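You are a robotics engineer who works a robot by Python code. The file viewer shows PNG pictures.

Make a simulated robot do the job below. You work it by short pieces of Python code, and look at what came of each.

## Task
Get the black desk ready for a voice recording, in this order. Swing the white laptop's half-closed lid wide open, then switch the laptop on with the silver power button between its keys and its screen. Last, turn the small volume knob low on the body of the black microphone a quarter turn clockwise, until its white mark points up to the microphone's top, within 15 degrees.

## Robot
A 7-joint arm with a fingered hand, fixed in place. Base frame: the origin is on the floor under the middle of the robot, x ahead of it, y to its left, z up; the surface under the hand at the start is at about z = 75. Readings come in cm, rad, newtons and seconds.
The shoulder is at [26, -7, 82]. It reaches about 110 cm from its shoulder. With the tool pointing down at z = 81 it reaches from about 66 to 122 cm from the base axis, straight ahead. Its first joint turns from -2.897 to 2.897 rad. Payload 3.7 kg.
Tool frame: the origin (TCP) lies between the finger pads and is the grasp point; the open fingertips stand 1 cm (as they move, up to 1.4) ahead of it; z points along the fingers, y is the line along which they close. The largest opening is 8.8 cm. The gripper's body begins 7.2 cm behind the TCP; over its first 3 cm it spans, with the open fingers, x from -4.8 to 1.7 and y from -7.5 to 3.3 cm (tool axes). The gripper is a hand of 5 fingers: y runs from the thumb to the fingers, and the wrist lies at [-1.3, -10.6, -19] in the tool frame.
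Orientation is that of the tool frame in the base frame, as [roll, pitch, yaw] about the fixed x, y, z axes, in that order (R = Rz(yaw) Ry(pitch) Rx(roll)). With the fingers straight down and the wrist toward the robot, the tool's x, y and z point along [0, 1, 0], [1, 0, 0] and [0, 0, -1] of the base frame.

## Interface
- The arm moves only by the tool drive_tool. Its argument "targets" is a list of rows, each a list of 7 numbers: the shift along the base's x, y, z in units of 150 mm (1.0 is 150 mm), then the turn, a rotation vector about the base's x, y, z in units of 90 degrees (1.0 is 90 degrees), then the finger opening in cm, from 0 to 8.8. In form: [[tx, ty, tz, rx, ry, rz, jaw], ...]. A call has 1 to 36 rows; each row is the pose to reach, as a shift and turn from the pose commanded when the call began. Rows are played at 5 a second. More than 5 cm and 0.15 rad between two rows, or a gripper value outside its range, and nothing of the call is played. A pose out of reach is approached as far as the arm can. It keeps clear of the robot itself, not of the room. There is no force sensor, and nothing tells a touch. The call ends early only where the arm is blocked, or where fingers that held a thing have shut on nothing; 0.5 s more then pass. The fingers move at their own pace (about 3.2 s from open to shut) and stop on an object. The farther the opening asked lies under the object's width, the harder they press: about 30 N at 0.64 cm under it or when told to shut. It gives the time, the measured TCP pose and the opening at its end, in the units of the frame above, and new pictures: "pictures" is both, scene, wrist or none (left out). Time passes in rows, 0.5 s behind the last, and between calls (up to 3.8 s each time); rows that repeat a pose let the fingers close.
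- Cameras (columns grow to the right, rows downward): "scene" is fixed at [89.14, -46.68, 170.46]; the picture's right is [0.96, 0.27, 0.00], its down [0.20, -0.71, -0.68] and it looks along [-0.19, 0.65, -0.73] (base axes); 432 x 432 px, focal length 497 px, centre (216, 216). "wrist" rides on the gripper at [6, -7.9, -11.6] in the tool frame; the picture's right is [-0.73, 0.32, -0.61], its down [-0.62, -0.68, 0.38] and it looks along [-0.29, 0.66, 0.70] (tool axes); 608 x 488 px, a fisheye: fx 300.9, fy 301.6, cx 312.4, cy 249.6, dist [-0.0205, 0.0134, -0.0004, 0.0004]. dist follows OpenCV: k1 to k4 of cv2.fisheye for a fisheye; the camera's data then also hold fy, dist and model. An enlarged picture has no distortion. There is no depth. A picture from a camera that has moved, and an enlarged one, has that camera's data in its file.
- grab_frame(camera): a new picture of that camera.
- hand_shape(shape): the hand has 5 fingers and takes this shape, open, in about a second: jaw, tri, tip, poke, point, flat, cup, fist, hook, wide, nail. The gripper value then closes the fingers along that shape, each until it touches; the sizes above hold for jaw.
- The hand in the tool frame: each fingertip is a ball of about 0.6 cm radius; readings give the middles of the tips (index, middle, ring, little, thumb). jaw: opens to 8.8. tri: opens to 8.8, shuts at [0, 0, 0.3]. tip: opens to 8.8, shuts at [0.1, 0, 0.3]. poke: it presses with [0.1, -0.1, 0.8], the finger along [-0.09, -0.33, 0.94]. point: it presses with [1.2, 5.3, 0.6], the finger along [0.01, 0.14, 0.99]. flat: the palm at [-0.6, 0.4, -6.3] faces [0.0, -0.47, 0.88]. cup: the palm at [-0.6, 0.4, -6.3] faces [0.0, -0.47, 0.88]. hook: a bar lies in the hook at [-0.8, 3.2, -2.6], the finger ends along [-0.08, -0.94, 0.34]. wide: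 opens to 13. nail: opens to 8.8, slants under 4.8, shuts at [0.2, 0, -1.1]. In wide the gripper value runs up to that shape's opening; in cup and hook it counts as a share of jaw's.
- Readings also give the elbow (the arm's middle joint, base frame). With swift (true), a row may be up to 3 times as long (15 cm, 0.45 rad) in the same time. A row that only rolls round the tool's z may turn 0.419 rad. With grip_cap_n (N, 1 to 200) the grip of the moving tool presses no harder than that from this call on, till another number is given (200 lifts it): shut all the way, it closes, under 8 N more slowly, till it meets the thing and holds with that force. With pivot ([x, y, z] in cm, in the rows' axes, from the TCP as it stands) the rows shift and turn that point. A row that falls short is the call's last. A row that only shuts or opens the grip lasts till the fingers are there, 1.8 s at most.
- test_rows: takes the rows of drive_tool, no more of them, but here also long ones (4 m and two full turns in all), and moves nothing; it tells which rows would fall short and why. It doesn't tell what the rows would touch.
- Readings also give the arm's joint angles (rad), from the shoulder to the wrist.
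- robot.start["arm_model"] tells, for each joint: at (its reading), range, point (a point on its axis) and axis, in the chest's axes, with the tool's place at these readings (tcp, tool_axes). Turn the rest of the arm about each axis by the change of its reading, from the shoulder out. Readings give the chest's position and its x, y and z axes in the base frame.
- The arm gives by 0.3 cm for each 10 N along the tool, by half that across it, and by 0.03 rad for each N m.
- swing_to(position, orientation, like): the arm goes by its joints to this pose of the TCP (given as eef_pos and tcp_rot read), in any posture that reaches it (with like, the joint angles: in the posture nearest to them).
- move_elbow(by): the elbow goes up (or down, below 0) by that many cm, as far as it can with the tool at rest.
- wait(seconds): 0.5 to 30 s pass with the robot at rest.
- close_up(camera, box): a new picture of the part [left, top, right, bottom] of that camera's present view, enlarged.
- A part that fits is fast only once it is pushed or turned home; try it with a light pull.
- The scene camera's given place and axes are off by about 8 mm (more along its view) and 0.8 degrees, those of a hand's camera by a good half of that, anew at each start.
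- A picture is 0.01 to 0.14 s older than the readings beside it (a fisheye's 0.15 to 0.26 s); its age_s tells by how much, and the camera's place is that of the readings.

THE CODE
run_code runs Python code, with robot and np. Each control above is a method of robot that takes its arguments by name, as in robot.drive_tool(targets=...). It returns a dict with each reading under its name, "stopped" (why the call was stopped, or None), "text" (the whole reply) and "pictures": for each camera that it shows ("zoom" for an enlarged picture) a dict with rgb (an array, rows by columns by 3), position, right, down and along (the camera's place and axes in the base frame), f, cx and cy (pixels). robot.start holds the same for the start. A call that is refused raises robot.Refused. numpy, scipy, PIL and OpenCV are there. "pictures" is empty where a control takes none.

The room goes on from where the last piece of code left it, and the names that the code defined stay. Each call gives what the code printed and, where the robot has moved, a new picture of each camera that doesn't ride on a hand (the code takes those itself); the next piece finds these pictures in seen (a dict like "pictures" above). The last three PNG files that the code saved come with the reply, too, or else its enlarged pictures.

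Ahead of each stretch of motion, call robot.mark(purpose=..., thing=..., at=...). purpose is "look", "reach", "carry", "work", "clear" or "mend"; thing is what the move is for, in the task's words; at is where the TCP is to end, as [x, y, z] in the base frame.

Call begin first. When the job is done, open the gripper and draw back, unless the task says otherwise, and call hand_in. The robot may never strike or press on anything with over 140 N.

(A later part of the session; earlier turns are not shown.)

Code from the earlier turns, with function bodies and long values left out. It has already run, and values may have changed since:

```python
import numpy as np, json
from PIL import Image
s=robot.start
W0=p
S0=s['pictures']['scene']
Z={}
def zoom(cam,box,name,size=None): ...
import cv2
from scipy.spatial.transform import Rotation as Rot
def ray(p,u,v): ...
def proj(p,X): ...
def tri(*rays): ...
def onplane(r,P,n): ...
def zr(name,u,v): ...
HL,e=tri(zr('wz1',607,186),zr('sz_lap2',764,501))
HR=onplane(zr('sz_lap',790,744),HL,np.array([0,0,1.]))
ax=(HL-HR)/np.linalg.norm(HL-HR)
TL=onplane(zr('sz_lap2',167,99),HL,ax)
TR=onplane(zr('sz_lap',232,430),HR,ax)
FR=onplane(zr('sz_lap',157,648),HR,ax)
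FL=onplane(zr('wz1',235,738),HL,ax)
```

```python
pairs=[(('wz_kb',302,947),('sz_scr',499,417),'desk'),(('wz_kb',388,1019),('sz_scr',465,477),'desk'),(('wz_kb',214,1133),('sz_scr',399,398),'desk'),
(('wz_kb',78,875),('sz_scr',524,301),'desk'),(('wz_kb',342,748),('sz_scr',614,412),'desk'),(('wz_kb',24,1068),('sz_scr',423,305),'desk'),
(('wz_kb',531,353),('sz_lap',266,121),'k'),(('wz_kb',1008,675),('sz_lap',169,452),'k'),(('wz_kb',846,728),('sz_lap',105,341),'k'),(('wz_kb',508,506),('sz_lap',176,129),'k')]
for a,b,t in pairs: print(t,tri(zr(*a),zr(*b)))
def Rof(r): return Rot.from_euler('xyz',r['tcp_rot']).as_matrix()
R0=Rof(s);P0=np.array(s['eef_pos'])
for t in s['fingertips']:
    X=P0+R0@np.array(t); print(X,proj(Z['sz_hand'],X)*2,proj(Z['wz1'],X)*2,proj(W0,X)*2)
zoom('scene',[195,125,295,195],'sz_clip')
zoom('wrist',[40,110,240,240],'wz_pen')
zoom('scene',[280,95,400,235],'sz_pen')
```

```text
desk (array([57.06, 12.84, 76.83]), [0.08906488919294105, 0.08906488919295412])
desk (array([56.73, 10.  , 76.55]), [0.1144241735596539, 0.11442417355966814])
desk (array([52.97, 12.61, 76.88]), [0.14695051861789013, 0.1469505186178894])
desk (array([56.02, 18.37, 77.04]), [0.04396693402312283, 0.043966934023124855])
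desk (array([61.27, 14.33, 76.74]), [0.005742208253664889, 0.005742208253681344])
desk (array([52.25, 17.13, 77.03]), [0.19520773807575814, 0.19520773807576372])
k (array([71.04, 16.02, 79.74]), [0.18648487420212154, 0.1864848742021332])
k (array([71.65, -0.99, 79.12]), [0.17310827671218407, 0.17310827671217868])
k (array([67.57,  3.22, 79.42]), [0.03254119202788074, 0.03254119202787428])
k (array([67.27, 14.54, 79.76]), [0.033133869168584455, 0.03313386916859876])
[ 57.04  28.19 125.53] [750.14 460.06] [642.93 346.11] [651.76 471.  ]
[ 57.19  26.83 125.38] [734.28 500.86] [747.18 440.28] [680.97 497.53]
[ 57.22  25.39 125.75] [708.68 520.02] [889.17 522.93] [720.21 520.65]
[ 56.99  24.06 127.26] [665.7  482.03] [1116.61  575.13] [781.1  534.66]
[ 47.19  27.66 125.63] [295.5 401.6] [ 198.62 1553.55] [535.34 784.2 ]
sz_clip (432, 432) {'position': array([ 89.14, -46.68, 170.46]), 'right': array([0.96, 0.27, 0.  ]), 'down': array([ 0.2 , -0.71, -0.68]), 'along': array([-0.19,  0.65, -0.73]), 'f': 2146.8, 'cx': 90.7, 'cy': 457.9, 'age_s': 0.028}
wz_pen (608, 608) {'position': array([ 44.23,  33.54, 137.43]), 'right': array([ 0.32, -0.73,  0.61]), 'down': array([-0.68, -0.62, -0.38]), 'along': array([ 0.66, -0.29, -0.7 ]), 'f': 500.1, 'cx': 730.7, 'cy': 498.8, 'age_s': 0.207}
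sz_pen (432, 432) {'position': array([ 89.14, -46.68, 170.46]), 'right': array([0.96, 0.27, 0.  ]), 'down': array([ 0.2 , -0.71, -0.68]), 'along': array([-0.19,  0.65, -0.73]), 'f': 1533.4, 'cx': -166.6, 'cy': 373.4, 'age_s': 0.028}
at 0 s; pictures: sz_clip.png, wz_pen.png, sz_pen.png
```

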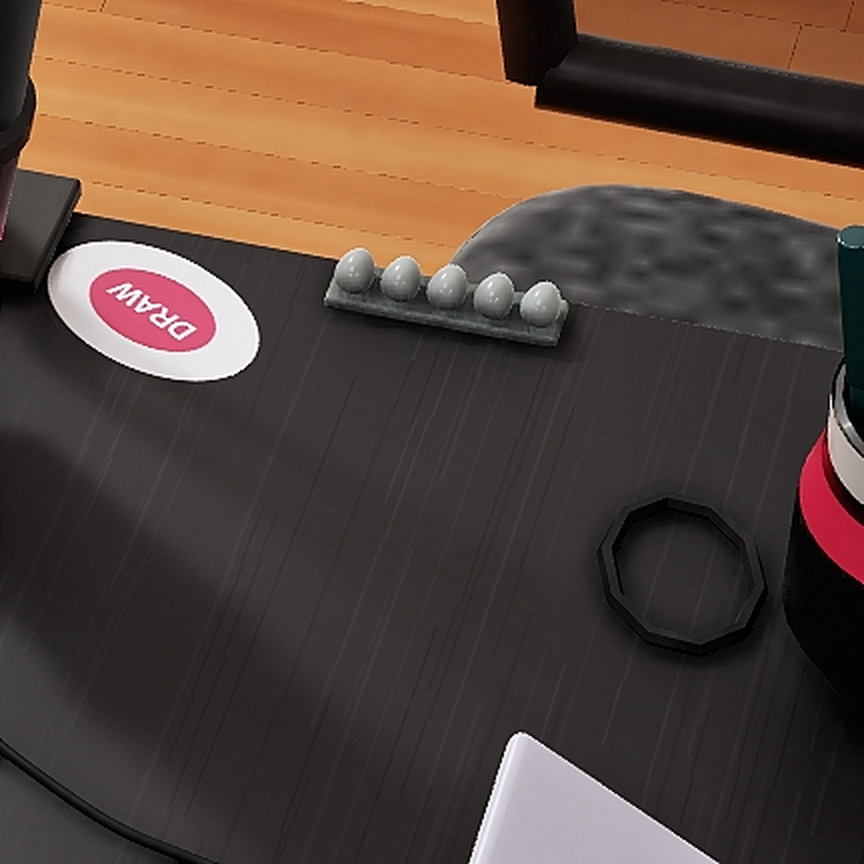

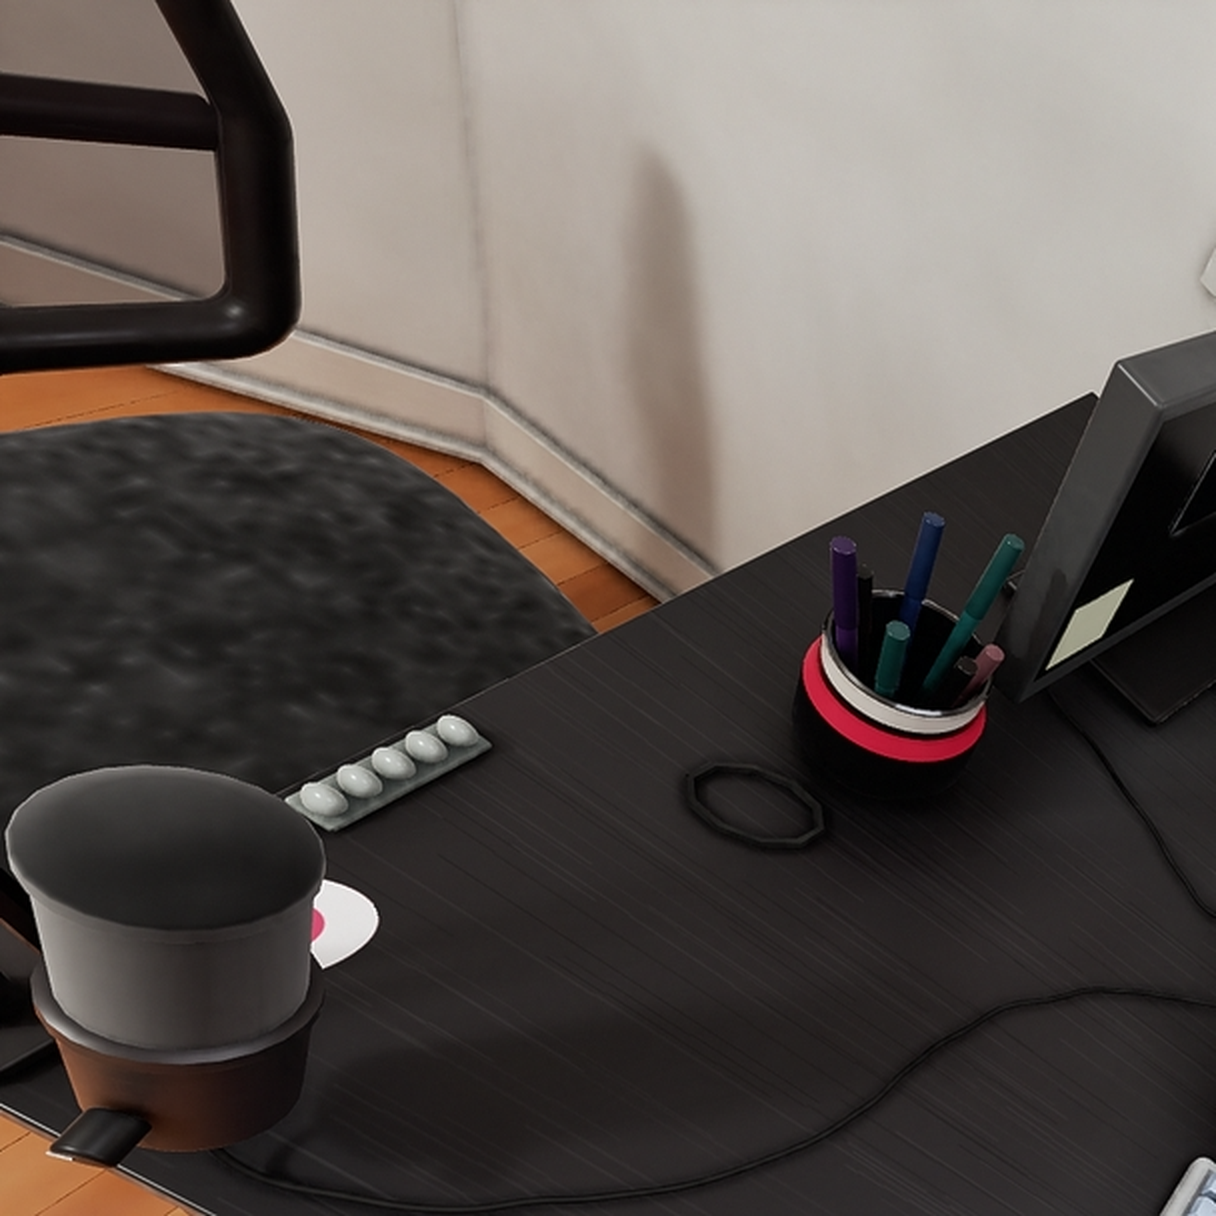

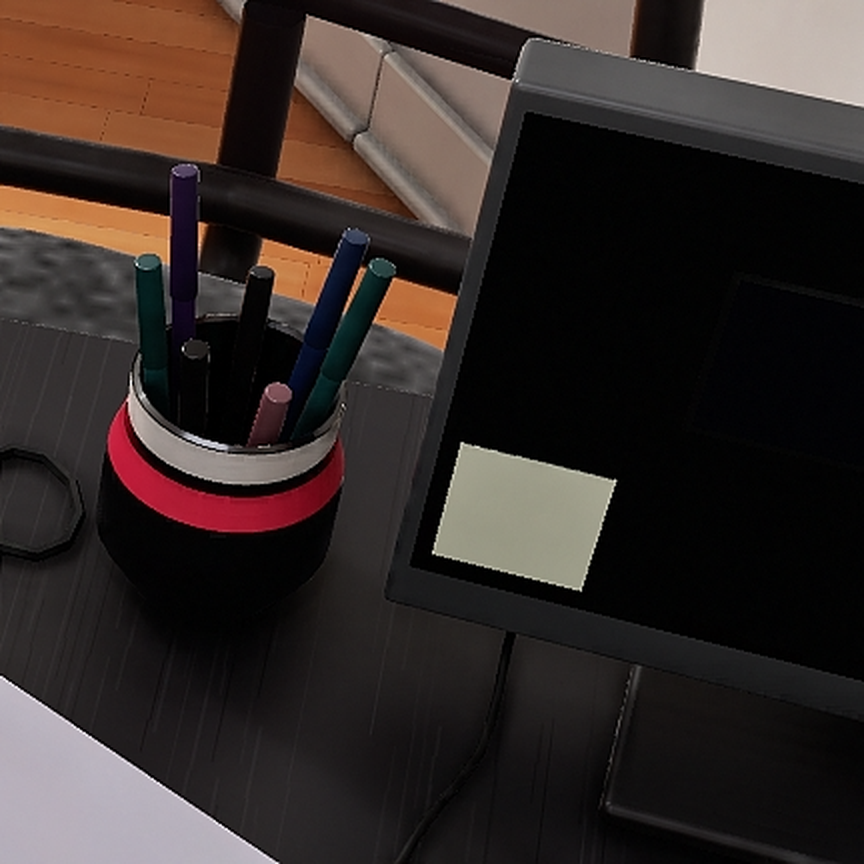

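```python
from scipy.optimize import least_squares
Z['S0']=S0;Z['W0']=W0
def isscene(p): return np.allclose(p['position'],S0['position'])
def corr(p,c):
    # c: 12 vector: scene (dp in cam axes, rot in cam axes), wrist
    cc=c[:6] if isscene(p) else c[6:12]
    B=np.array([p['right'],p['down'],p['along']]).T
    B2=B@Rot.from_rotvec(cc[3:]).as_matrix()
    q=dict(p);q['position']=p['position']+B@cc[:3];q['right'],q['down'],q['along']=B2.T
    return q
OBS={ # name: list of (img,u,v) in 2x px
'd1':[('wz_kb',302,947),('sz_scr',499,417)],'d2':[('wz_kb',388,1019),('sz_scr',465,477)],'d3':[('wz_kb',214,1133),('sz_scr',399,398)],
'd4':[('wz_kb',78,875),('sz_scr',524,301)],'d5':[('wz_kb',342,748),('sz_scr',614,412)],'d6':[('wz_kb',24,1068),('sz_scr',423,305)],
'kQ':[('wz_kb',531,353),('sz_lap',266,121)],'kP':[('wz_kb',1008,675),('sz_lap',169,452)],'kM':[('wz_kb',846,728),('sz_lap',105,341)],'kZ':[('wz_kb',508,506),('sz_lap',176,129)],
'HL':[('wz1',607,186),('sz_lap2',764,501)],
'pur':[('wz_pen',843,544),('sz_pen',184,171)],'blu':[('wz_pen',934,519),('sz_pen',355,236)],'grn':[('wz_pen',1013,541),('sz_pen',382,267)],'grn2':[('wz_pen',897,629),('sz_pen',148,261)],'pink':[('wz_pen',993,652),('sz_pen',278,391)],
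'n1':[('wz_pen',1046,669),('sz_pen',432,553)],'n2':[('wz_pen',1133,579),('sz_pen',616,481)],'n3':[('wz_pen',1077,609),('sz_pen',462,443)],
'c1':[('wz_pen',333,830),('sz_clip',325,303)],'c2':[('wz_pen',493,746),('sz_clip',558,343)],
}
KNOWN=[] # (img,u,v,X,sigma_cm)
ft=[P0+R0@np.array(t) for t in s['fingertips']]
KNOWN+=[('sz_hand',207,292,ft[4],.2),('sz_hand',592,364,ft[3],.2),('sz_hand',641,415,ft[2],.2)]
KNOWN+=[('wz1',620,405,ft[0],.25),('wz1',738,520,ft[1],.25),('wz1',878,600,ft[2],.25),('W0',528,818,ft[4],.25)]
C=np.zeros(12);PT={}
def cz(name): return corr(Z[name],C)
def cr(name,u,v): return ray(cz(name),u/2,v/2)
EXTRA=[]
def BA():
    global C,PT
    names=list(OBS)
    x0=np.concatenate([C,[75.]]+[tri(*[cr(*o) for o in OBS[n]])[0] for n in names])
    def res(x,det=False):
        c=x[:12];dz=x[12];P={n:x[13+3*i:16+3*i] for i,n in enumerate(names)}
        cams={};out=[]
        def cam(n):
            if n not in cams: cams[n]=corr(Z[n],c)
            return cams[n]
        for n in names:
            for im,u,v in OBS[n]:
                o,d=ray(cam(im),u/2,v/2);w=P[n]-o;L=np.linalg.norm(w)
                e=np.cross(w,d);out+=list(e/(0.04+0.0006*L))
                if det and np.linalg.norm(e)>0.12: print(n,im,round(np.linalg.norm(e),2))
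            if n[0]=='d': out.append((P[n][2]-dz)/.05)
            if n in('c1','c2'): out.append((P[n][2]-dz-.3)/.25)
        for im,u,v,X,sg in KNOWN:
            o,d=ray(cam(im),u/2,v/2);e=np.cross(X-o,d);out+=list(e/sg)
            if det: print('known',im,round(np.linalg.norm(e),2))
        out.append((dz-75)/.5)
        out.append((P['kQ'][2]-P['kP'][2])/.05);out.append((P['kZ'][2]-P['kM'][2])/.05)
        for f in EXTRA: out+=list(f(P))
        out+=list(c[:3]/np.array([.6,.6,1.]))+list(c[3:6]/.012)+list(c[6:9]/.4)+list(c[9:12]/.007)
        return np.array(out)
    r=least_squares(res,x0);res(r.x,True)
    C=r.x[:12];PT={n:r.x[13+3*i:16+3*i] for i,n in enumerate(names)}
    print('cost',r.cost,'scene',C[:3],np.degrees(C[3:6]),'wrist',C[6:9],np.degrees(C[9:]),'desk',r.x[12])
BA()
for n in PT: print(n,PT[n])
print(np.linalg.norm(PT['kQ']-PT['kP'])/9)
HL=PT['HL']
HR=onplane(cr('sz_lap',790,744),HL,np.array([0,0,1.]));print('HR',HR)
ax=(HL-HR)/np.linalg.norm(HL-HR);print(ax,np.linalg.norm(HL-HR))
TL=onplane(cr('sz_lap2',167,99),HL,ax);TR=onplane(cr('sz_lap',232,430),HR,ax)
print('TL',TL,'TR',TR,np.linalg.norm(TL-HL),np.linalg.norm(TR-HR))
FR=onplane(cr('sz_lap',157,648),HR,ax);FL=onplane(cr('wz1',235,738),HL,ax)
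print('FR',FR,'FL',FL)
print('FL2',tri(cr('wz1',235,738),cr('sz_lap2',38,472)))
print('knob end',tri(cr('wz_mic',502,880),cr('sz_mic',144,570)))
print('knob base',tri(cr('wz_mic',545,830),cr('sz_mic',214,570)))
print('mic top',tri(cr('wz_mic',605,490),cr('sz_mic',393,178)))
print('mic ring',tri(cr('wz_mic',620,680),cr('sz_mic',352,445)))
for uv in [(517,253),(700,425),(855,705),(800,970),(130,630)]: print(uv,onplane(cr('W0',*uv),[0,0,75],np.array([0,0,1.])))
```

```text
kP sz_lap 0.13
c2 sz_clip 0.13
known sz_hand 0.14
known sz_hand 0.12
known sz_hand 0.1
known wz1 0.14
known wz1 0.1
known wz1 0.07
known W0 0.17
cost 10.041017201125436 scene [0.36 0.29 1.63] [-0.82  0.47  0.11] wrist [ 0.15 -0.55  0.11] [0.27 0.06 0.31] desk 74.73230232135914
d1 [58.44 12.58 74.74]
d2 [58.08  9.71 74.72]
d3 [54.26 12.37 74.74]
d4 [57.39 18.23 74.73]
d5 [62.73 14.08 74.73]
d6 [53.56 17.   74.73]
kQ [72.63 15.73 77.94]
kP [73.04 -1.45 77.94]
kM [69.    2.79 78.  ]
kZ [68.81 14.25 77.99]
HL [98.   17.25 92.92]
pur [83.15 55.94 93.04]
blu [90.28 55.74 91.4 ]
grn [91.49 52.01 92.99]
grn2 [82.53 52.02 91.33]
pink [88.54 49.54 87.98]
n1 [95.9  48.7  81.76]
n2 [101.91  48.17  87.78]
n3 [95.96 48.69 87.89]
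c1 [64.4  64.23 74.96]
c2 [72.35 64.21 74.94]
1.909646531660702
HR [ 97.88 -13.07  92.92]
[0. 1. 0.] 30.322866070047994
TL [ 79.56  17.32 104.41] TR [ 79.4  -13.   104.23] 21.73401369466616 21.671272877013717
FR [ 76.51 -12.99  86.64] FL [76.73 17.33 86.12]
FL2 (array([76.49, 17.48, 86.56]), [0.022552389424531673, 0.022552389424551067])
knob end (array([48.41, 54.8 , 83.21]), [0.007025654103550174, 0.007025654103552298])
knob base (array([49.94, 55.45, 82.99]), [0.11200902063583298, 0.11200902063583777])
mic top (array([55.05, 56.06, 95.35]), [0.03066991470837359, 0.030669914708357733])
mic ring (array([53.43, 56.16, 87.01]), [0.24482129174784578, 0.24482129174784747])
(517, 253) [132.31  46.04  75.  ]
(700, 425) [130.89   0.5   75.  ]
(855, 705) [102.3  -55.05  75.  ]
(800, 970) [ 50.01 -54.77  75.  ]
(130, 630) [48.99 48.2  75.  ]
at 0 s; pictures: none, as the robot has not moved
```

```python
from scipy.spatial.transform import Slerp
RD=np.array([[0,1,0],[1,0,0],[0,0,-1.]]).T
CMD={'P':P0.copy(),'R':R0.copy(),'j':8.8}
def Ry(d): return Rot.from_euler('y',d,degrees=True).as_matrix()
def Rz(d): return Rot.from_euler('z',d,degrees=True).as_matrix()
def Rx(d): return Rot.from_euler('x',d,degrees=True).as_matrix()
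def rows_of(poses):
    return [list(map(float,np.r_[(P-CMD['P'])/15,Rot.from_matrix(R@CMD['R'].T).as_rotvec()/(np.pi/2),j])) for P,R,j in poses]
LAST=s
def go(poses,**k):
    global LAST
    r=robot.drive_tool(targets=rows_of(poses),**k);LAST=r
    print(r['text'])
    if r['stopped'] is None:
        CMD['P'],CMD['R'],CMD['j']=np.array(poses[-1][0]),poses[-1][1],poses[-1][2]
    else:
        print('STOPPED',r['stopped']);CMD['P']=np.array(r['eef_pos']);CMD['R']=Rof(r)
    print('err',np.array(r['eef_pos'])-poses[-1][0],np.degrees(Rot.from_matrix(Rof(r)@poses[-1][1].T).as_rotvec()))
    return r
def ease(t,a=0.3):
    # trapezoid speed profile
    v=1/(1-a)
    return np.where(t<a,v*t*t/(2*a),np.where(t>1-a,1-v*(1-t)**2/(2*a),v*(t-a/2)))
def bez(pts,t):
    pts=[np.array(p,float) for p in pts]
    while len(pts)>1: pts=[(1-t)*a+t*b for a,b in zip(pts,pts[1:])]
    return pts[0]
def path(P,R,j=None,via=(),step=4.3,rstep=.13,start=None,nmin=2):
    Ps,Rs,js=start if start else (CMD['P'],CMD['R'],CMD['j'])
    if j is None:j=js
    sl=Slerp([0,1],Rot.from_matrix([Rs,R]))
    for n in range(nmin,200):
        ts=np.clip(ease(np.arange(n+1)/n),0,1)
        pp=np.array([bez([Ps,*via,P],t) for t in ts]);rr=sl(ts)
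        if np.linalg.norm(np.diff(pp,axis=0),axis=1).max()<=step and (rr[1:]*rr[:-1].inv()).magnitude().max()<=rstep:break
    return [(pp[i],rr[i].as_matrix(),js+(j-js)*ts[i]) for i in range(1,n+1)]
H=np.array([97.7,2.2,92.5]);TH=np.array([0,-5.02,0.09])
def lid(th,rad,nn):
    t=np.radians(th);return H+rad*np.array([-np.cos(t),0,np.sin(t)])+nn*np.array([np.sin(t),0,np.cos(t)])
def lidpose(th,rad,nn,pitch):
    R=Ry(pitch)@RD;return (lid(th,rad,nn)-R@TH,R,8.8)
pre=lidpose(31.7,25.5,-2.2,-63)
print(pre)
p1=path(*pre,via=[pre[0]+np.array([-10,2,6])])
print(len(p1))
print(robot.test_rows(targets=rows_of(p1))['text'])
arc=[lidpose(t,20.1,-.6,-63+(t-31.7)*.42) for t in np.linspace(31.7,118,15)]
print(robot.test_rows(targets=rows_of(p1+arc)))
```

```text
(array([ 77.05,   2.2 , 108.54]), array([[ 0.  ,  0.45,  0.89],
       [ 1.  ,  0.  ,  0.  ],
       [ 0.  ,  0.89, -0.45]]), 8.8)
17
every row is in reach
fingertips at the last pose, as now bent (base frame): [[79.4, 2.6, 113.0], [79.5, 1.2, 113.0], [79.2, -0.2, 113.1], [77.7, -1.5, 113.7], [74.8, 2.2, 104.2]]
{'stopped': None, 'text': 'every row is in reach\nfingertips at the last pose, as now bent (base frame): [[115.4, 2.6, 115.1], [115.6, 1.2, 115.0], [115.4, -0.2, 115.3], [114.5, -1.5, 116.6], [106.5, 2.2, 110.7]]', 'every row is in reach': '', 'fingertips at the last pose, as now bent (base frame)': [[115.4, 2.6, 115.1], [115.6, 1.2, 115.0], [115.4, -0.2, 115.3], [114.5, -1.5, 116.6], [106.5, 2.2, 110.7]], 'pictures': {}}
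at 0 s; pictures: scene
```

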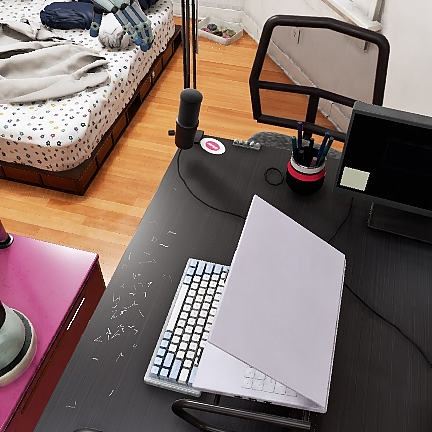

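```python
def wpic(name):
    r=robot.grab_frame(camera='wrist');p=r['pictures']['wrist'];Z[name]=p
    Image.fromarray(p['rgb']).resize((1216,976),Image.LANCZOS).save(name+'.png')
def zoom(cam,box,name):
    r=robot.close_up(camera=cam,box=[int(b) for b in box])
    p=r['pictures']['zoom']; Z[name]=p
    im=Image.fromarray(p['rgb']);im=im.resize((im.size[0]*2,im.size[1]*2),Image.LANCZOS);im.save(name+'.png')
robot.mark(purpose='reach',thing="the white laptop's lid",at=[float(v) for v in pre[0]])
r=go(p1)
wpic('W1')
zoom('scene',[140,150,360,370],'s1')
```

```text
t: 4.4
eef_pos: [76.86, 2.13, 108.68]
tcp_rot: [2.043, -0.003, 1.57]
width: 8.8
shape: jaw
fingertips: [[0.51, 4.83, 0.19], [-0.85, 4.98, 0.34], [-2.29, 5.01, -0.03], [-3.62, 4.77, -1.54], [0.0, -5.02, 0.09]]
joint angles: [-0.658, -0.234, -0.335, 2.405, -2.724, 0.866, 2.726]
elbow: [21.26, -12.21, 128.21]
joints allow a turn about the tool's z of: [1.047, -0.175]
chest position: [26.1, -0.0, 81.83]
chest axes: [[1.0, 0.0, -0.0008], [0.0, 1.0, 0.0003], [0.0008, -0.0003, 1.0]]
err [-0.19 -0.07  0.14] [ 0.17  0.06 -0.05]
at 4 s; pictures: scene, W1.png, s1.png
```

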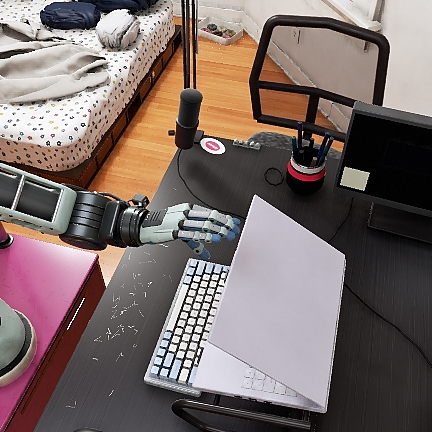

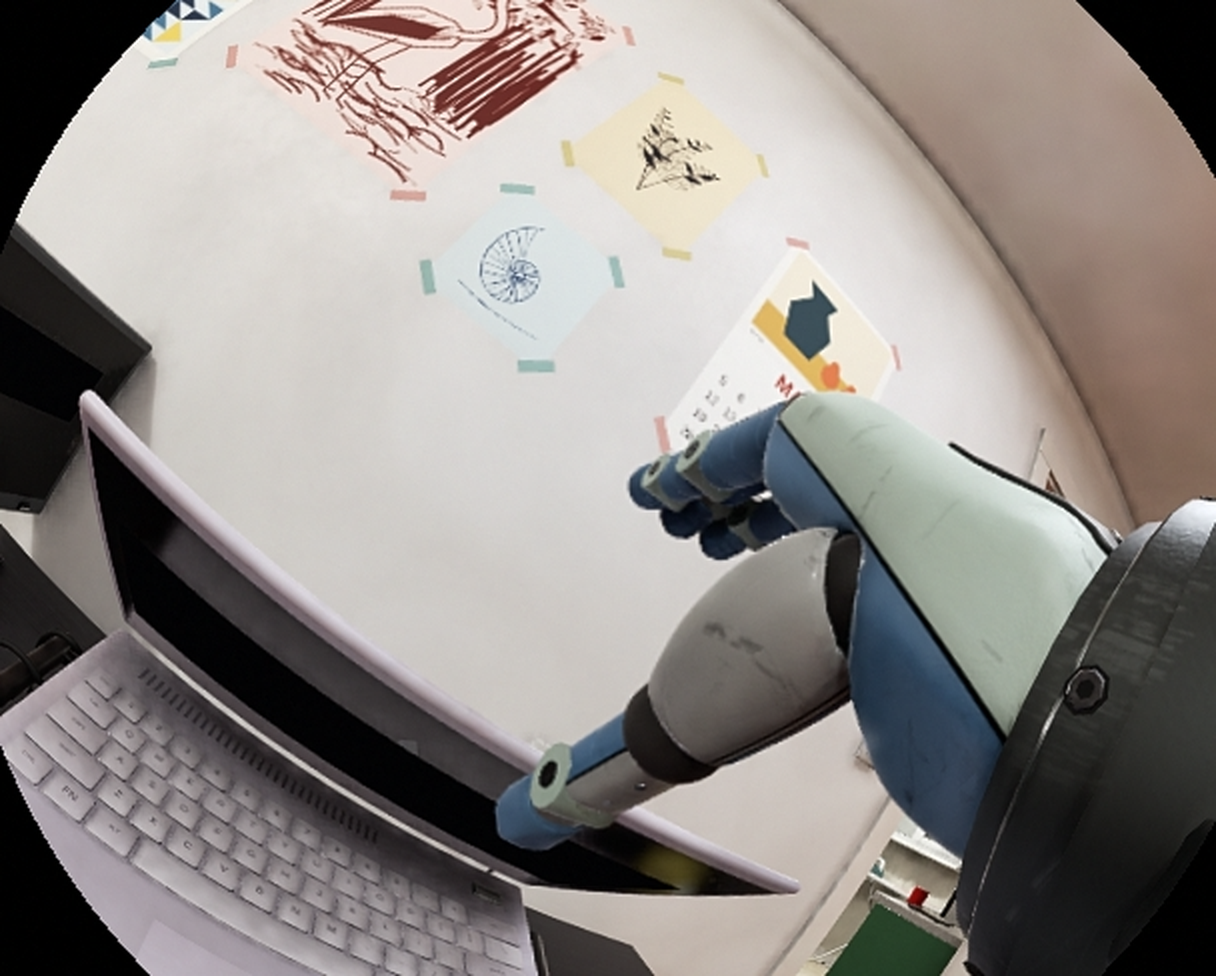

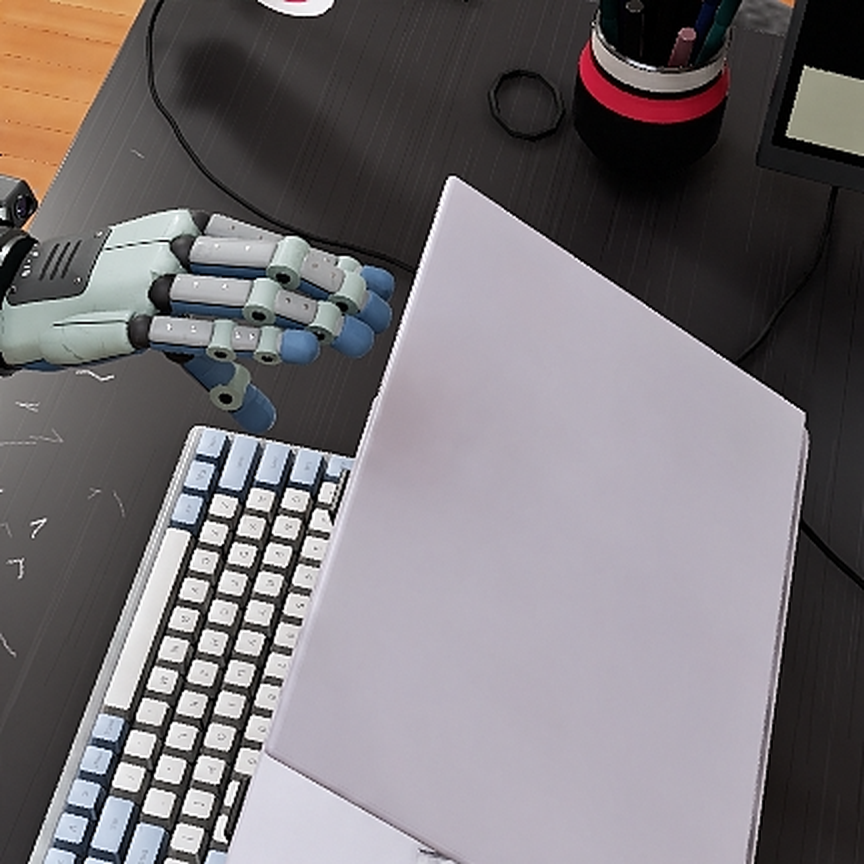

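```python
print('TL',tri(cr('W1',90,392),cr('sz_lap2',167,99)))
print('TR',tri(cr('W1',798,884),cr('sz_lap',232,430)))
R1=Rof(r);P1=np.array(r['eef_pos'])
ft1=[P1+R1@np.array(t) for t in r['fingertips']]
for X in ft1: print(X,proj(cz('s1'),X)*2)
zoom('wrist',[205,410,280,485],'w1_btn')
zoom('wrist',[10,290,130,450],'w1_left')
zoom('scene',[180,200,250,270],'s1_hand')
```

```text
TL (array([ 79.52,  17.34, 104.69]), [0.21306550621059483, 0.21306550621059275])
TR (array([ 79.59, -13.11, 104.67]), [0.1589209940671994, 0.15892099406720014])
[ 79.23   2.63 112.9 ] [375.02 283.61]
[ 79.43   1.27 112.96] [371.57 309.68]
[ 79.11  -0.18 113.15] [354.14 332.92]
[ 77.66  -1.51 113.62] [307.2  343.31]
[ 74.66   2.15 104.17] [259.21 407.22]
at 4 s; pictures: w1_btn.png, w1_left.png, s1_hand.png
```

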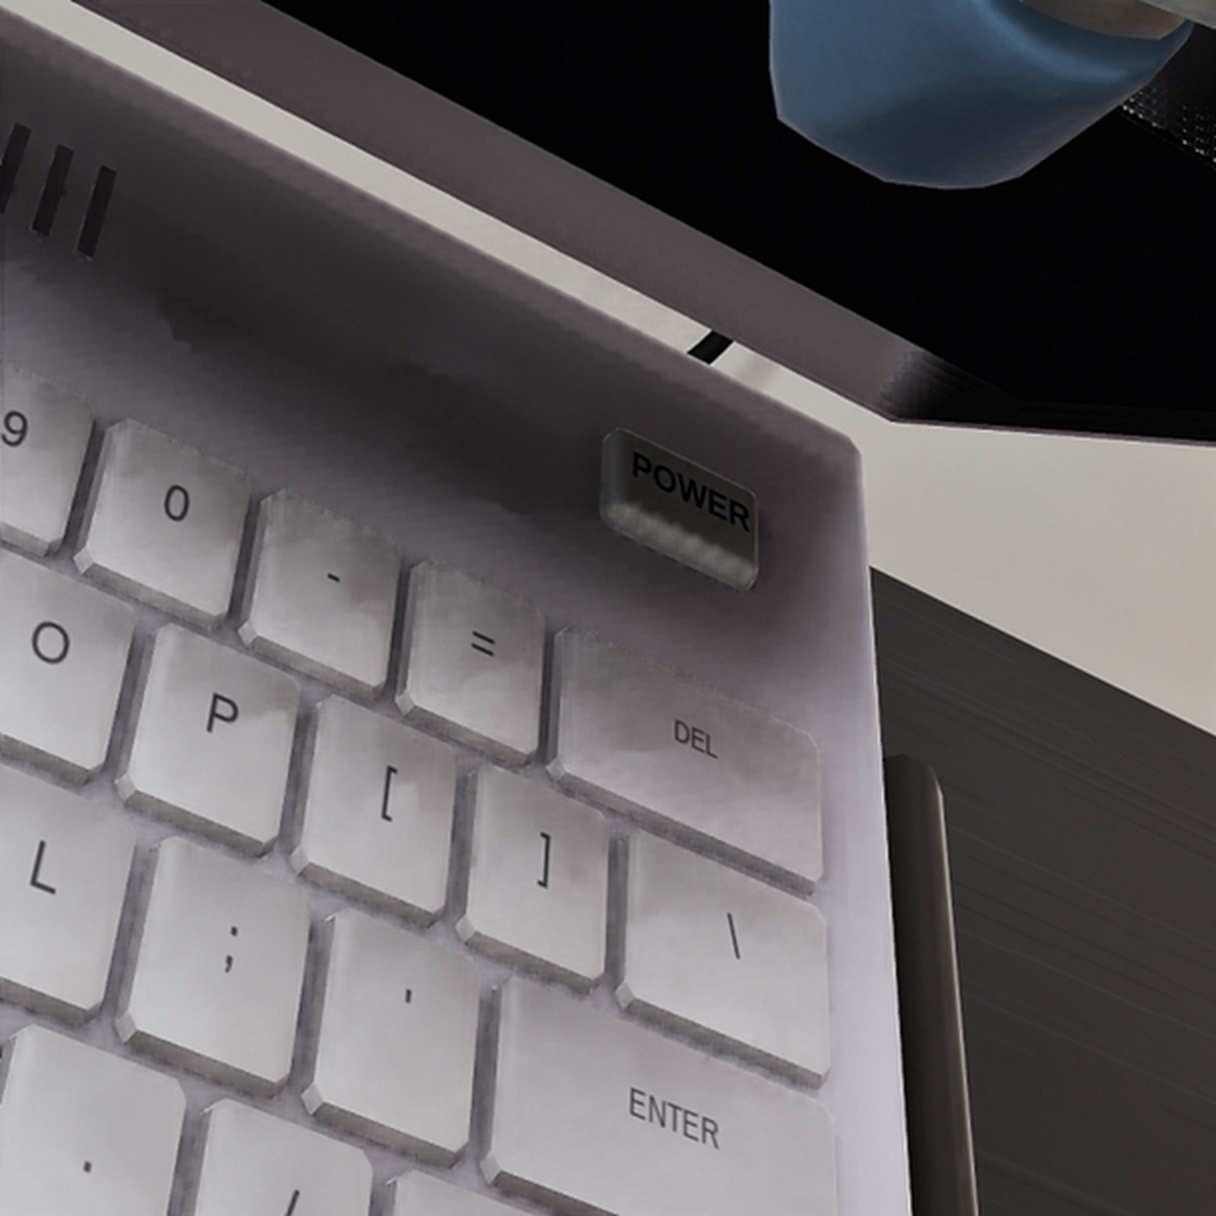

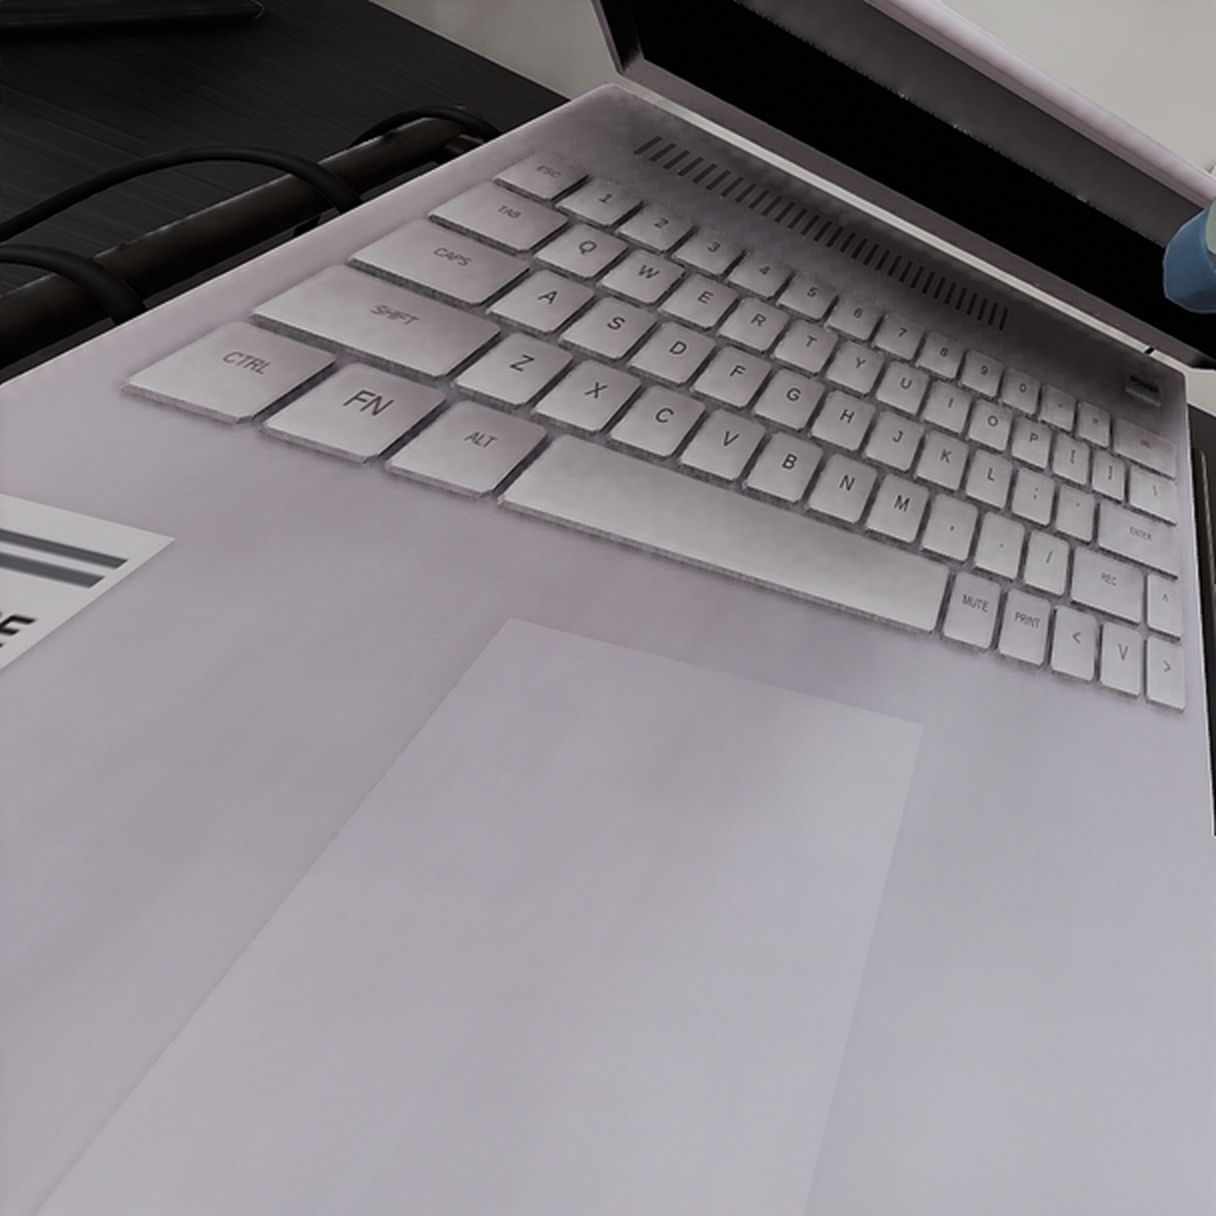

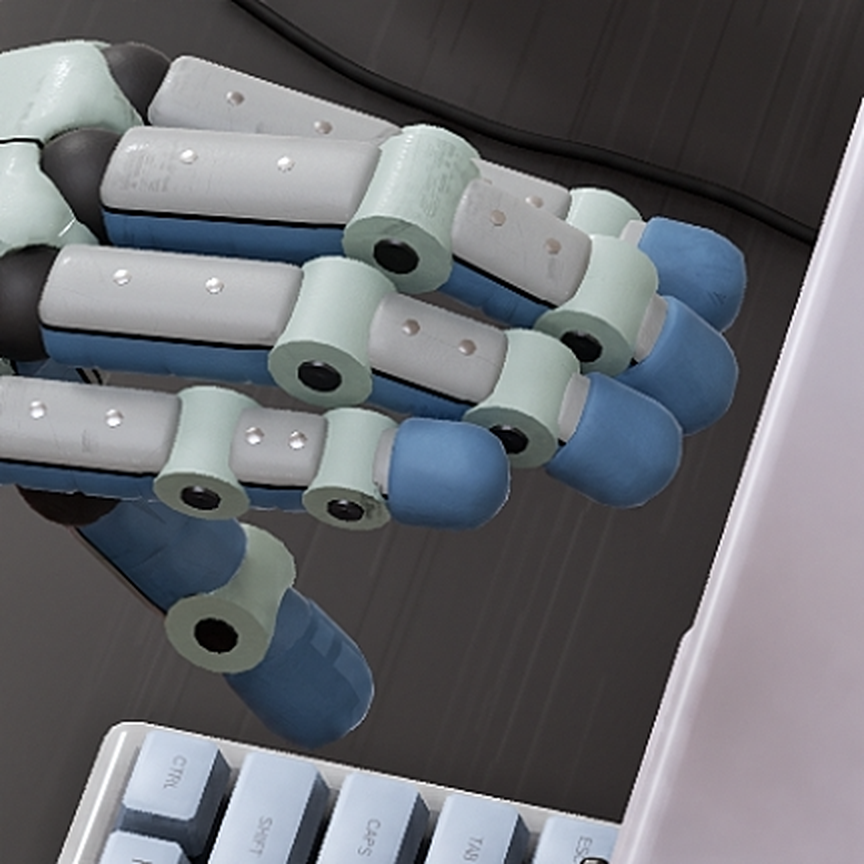

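```python
OBS.update({'lA':[('wz1',589,495),('w1_left',547,296)],'lZ':[('wz1',586,559),('w1_left',522,363)],'lM':[('wz1',832,766),('w1_left',902,504)],
'lFN':[('wz1',521,574),('w1_left',365,404)],'lJ':[('wz1',834,703),('w1_left',898,436)],'lV':[('wz1',712,664),('w1_left',728,438)],
'lrt':[('sz_lap',421,630),('w1_left',1167,666)],'ldn':[('sz_lap',433,580),('w1_left',1123,652)],'lup':[('sz_lap',476,639),('w1_left',1165,597)]})
KNOWN+=[('s1_hand',323,695,ft1[4],.15),('s1_hand',462,476,ft1[3],.15),('s1_hand',632,455,ft1[2],.15)]
BA()
L=np.array([PT[n] for n in PT if n[0]=='l']);print(L)
c0=L.mean(0);ND=np.linalg.svd(L-c0)[2][2];ND*=np.sign(ND[2]);print(ND,np.degrees(np.arctan2(ND[0],ND[2])),(L-c0)@ND)
print('btn',onplane(cr('w1_btn',690,490),c0+.2*ND,ND),'del',onplane(cr('w1_btn',695,738),c0,ND),'corner',onplane(cr('w1_btn',858,445),c0-.15*ND,ND))
print('TL',tri(cr('W1',90,392),cr('sz_lap2',167,99)))
print('TR',tri(cr('W1',798,884),cr('sz_lap',232,430)))
print('hingeR',tri(cr('w1_btn',893,421),cr('sz_lap',786,746)))
```

```text
kP sz_lap 0.14
c2 sz_clip 0.13
known sz_hand 0.16
known sz_hand 0.19
known sz_hand 0.02
known wz1 0.15
known wz1 0.1
known wz1 0.07
known W0 0.2
known s1_hand 0.15
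known s1_hand 0.16
known s1_hand 0.13
cost 12.614404321583876 scene [0.41 0.07 2.06] [-0.8   0.43 -0.06] wrist [ 0.12 -0.52  0.05] [0.42 0.14 0.22] desk 75.11447308264844
[[ 89.03  12.27  90.74]
 [ 87.21  11.29  90.33]
 [ 87.25   0.01  90.28]
 [ 85.34  12.94  89.92]
 [ 89.06   0.97  90.75]
 [ 87.19   5.71  90.37]
 [ 85.47 -10.79  89.83]
 [ 85.47  -8.92  89.82]
 [ 87.37 -10.78  90.28]]
[-0.23 -0.    0.97] -13.099903292665871 [-0.03 -0.01 -0.02  0.01  0.02  0.05 -0.   -0.02  0.01]
btn [95.47 -9.63 92.37] del [92.82 -9.87 91.55] corner [ 97.83 -12.66  92.55]
TL (array([ 79.43,  17.43, 104.75]), [0.07396632020069095, 0.07396632020069278])
TR (array([ 79.46, -12.84, 104.75]), [0.0573570129656377, 0.05735701296563866])
hingeR (array([ 97.65, -12.79,  93.06]), [0.023717135929557615, 0.02371713592953997])
at 4 s; pictures: none, as the robot has not moved
```

```python
H=np.array([97.6,2.2,92.95])
def pit(t): return -63+(t-32)*.42
ps=[lidpose(32,24.7,-2.45,-63),lidpose(32,23.0,-2.4,-63),lidpose(32,21.3,-2.2,-63),lidpose(32,20.3,-1.6,-63),lidpose(32,20.0,-.65,-63)]
for t in [35,39,44,50,56,62,68,74,79.5,84.5,88.5,91.5,93.5]:
    ps.append(lidpose(t,20.0,-.65,pit(t)))
robot.mark(purpose='work',thing="the white laptop's lid",at=[float(v) for v in ps[-1][0]])
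r=go(ps)
wpic('W2')
zoom('scene',[180,150,432,432],'s2')
```

```text
t: 8.6
eef_pos: [102.02, 2.3, 116.18]
tcp_rot: [2.494, 0.0, 1.573]
width: 8.25
shape: jaw
fingertips: [[0.51, 4.83, 0.19], [-0.85, 4.98, 0.34], [-2.29, 5.01, -0.03], [-3.62, 4.77, -1.54], [0.0, -5.02, 0.09]]
joint angles: [-0.99, 0.457, -1.241, 1.466, -1.929, -0.328, 2.321]
elbow: [41.53, 9.28, 123.31]
joints allow a turn about the tool's z of: [0.349, -2.094]
chest position: [26.12, 0.04, 81.82]
chest axes: [[1.0, 0.0001, -0.0011], [-0.0001, 1.0, -0.0001], [0.0011, 0.0001, 1.0]]
err [-0.1   0.1   0.12] [-0.    0.07  0.13]
at 9 s; pictures: scene, W2.png, s2.png
```

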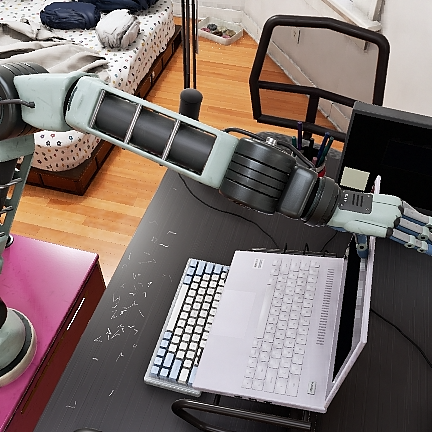

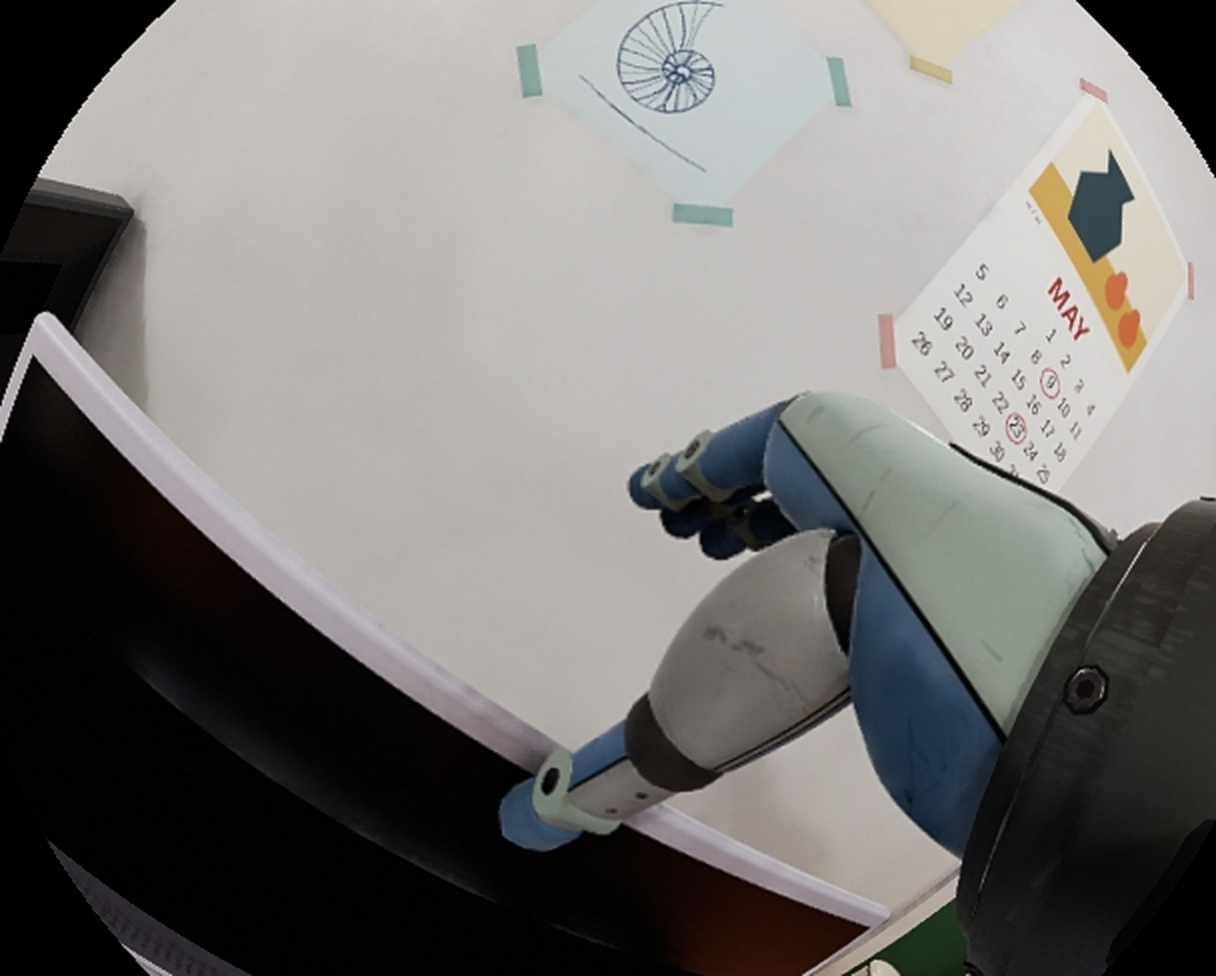

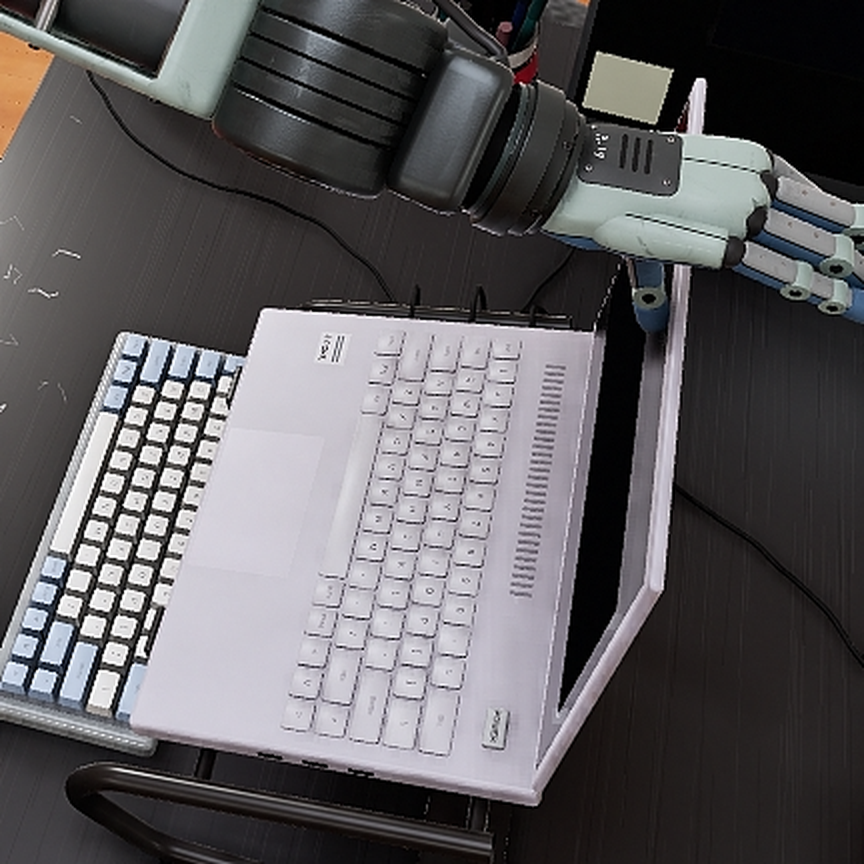

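```python
def ang(X): 
    d=X-H;return np.degrees(np.arctan2(d[2],-d[0]))+13.1,np.hypot(d[0],d[2])
for a,b in [((42,316),(700,79)),((888,917),(655,590))]:
    X,e=tri(cr('W2',*a),cr('s2',*b));print(X,e,ang(X))
print(proj(cz('s2'),PT['lrt'])*2,proj(cz('s2'),PT['lFN'])*2)
ps=[lidpose(t,20.0,-.65,pit(t)) for t in [95,97,99,101,102.5]]
robot.mark(purpose='work',thing="the white laptop's lid",at=[float(v) for v in ps[-1][0]])
r=go(ps)
wpic('W3')
zoom('scene',[180,150,432,432],'s3')
```

```text
[ 98.92  17.43 114.5 ] [0.034473395504634845, 0.03447339550461236] (np.float64(106.60739129650666), np.float64(21.59081002288935))
[ 98.91 -12.75 114.31] [0.018944921423442482, 0.018944921423417752] (np.float64(106.61626085202126), np.float64(21.401048995901984))
[299.4  714.53] [382.16 365.98]
t: 10.0
eef_pos: [105.34, 2.18, 115.56]
tcp_rot: [2.56, 0.0, 1.572]
width: 8.07
shape: jaw
fingertips: [[0.51, 4.83, 0.19], [-0.85, 4.98, 0.34], [-2.29, 5.01, -0.03], [-3.62, 4.77, -1.54], [0.03, -4.83, 0.18]]
joint angles: [-0.883, 0.576, -1.26, 1.325, -1.96, -0.485, 2.459]
elbow: [46.07, 11.01, 120.55]
joints allow a turn about the tool's z of: [0.349, -1.745]
chest position: [26.13, 0.04, 81.82]
chest axes: [[1.0, 0.0, -0.0012], [0.0, 1.0, -0.0001], [0.0012, 0.0001, 1.0]]
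err [-0.1  -0.02  0.11] [-0.    0.07  0.07]
at 12 s; pictures: scene, W3.png, s3.png
```

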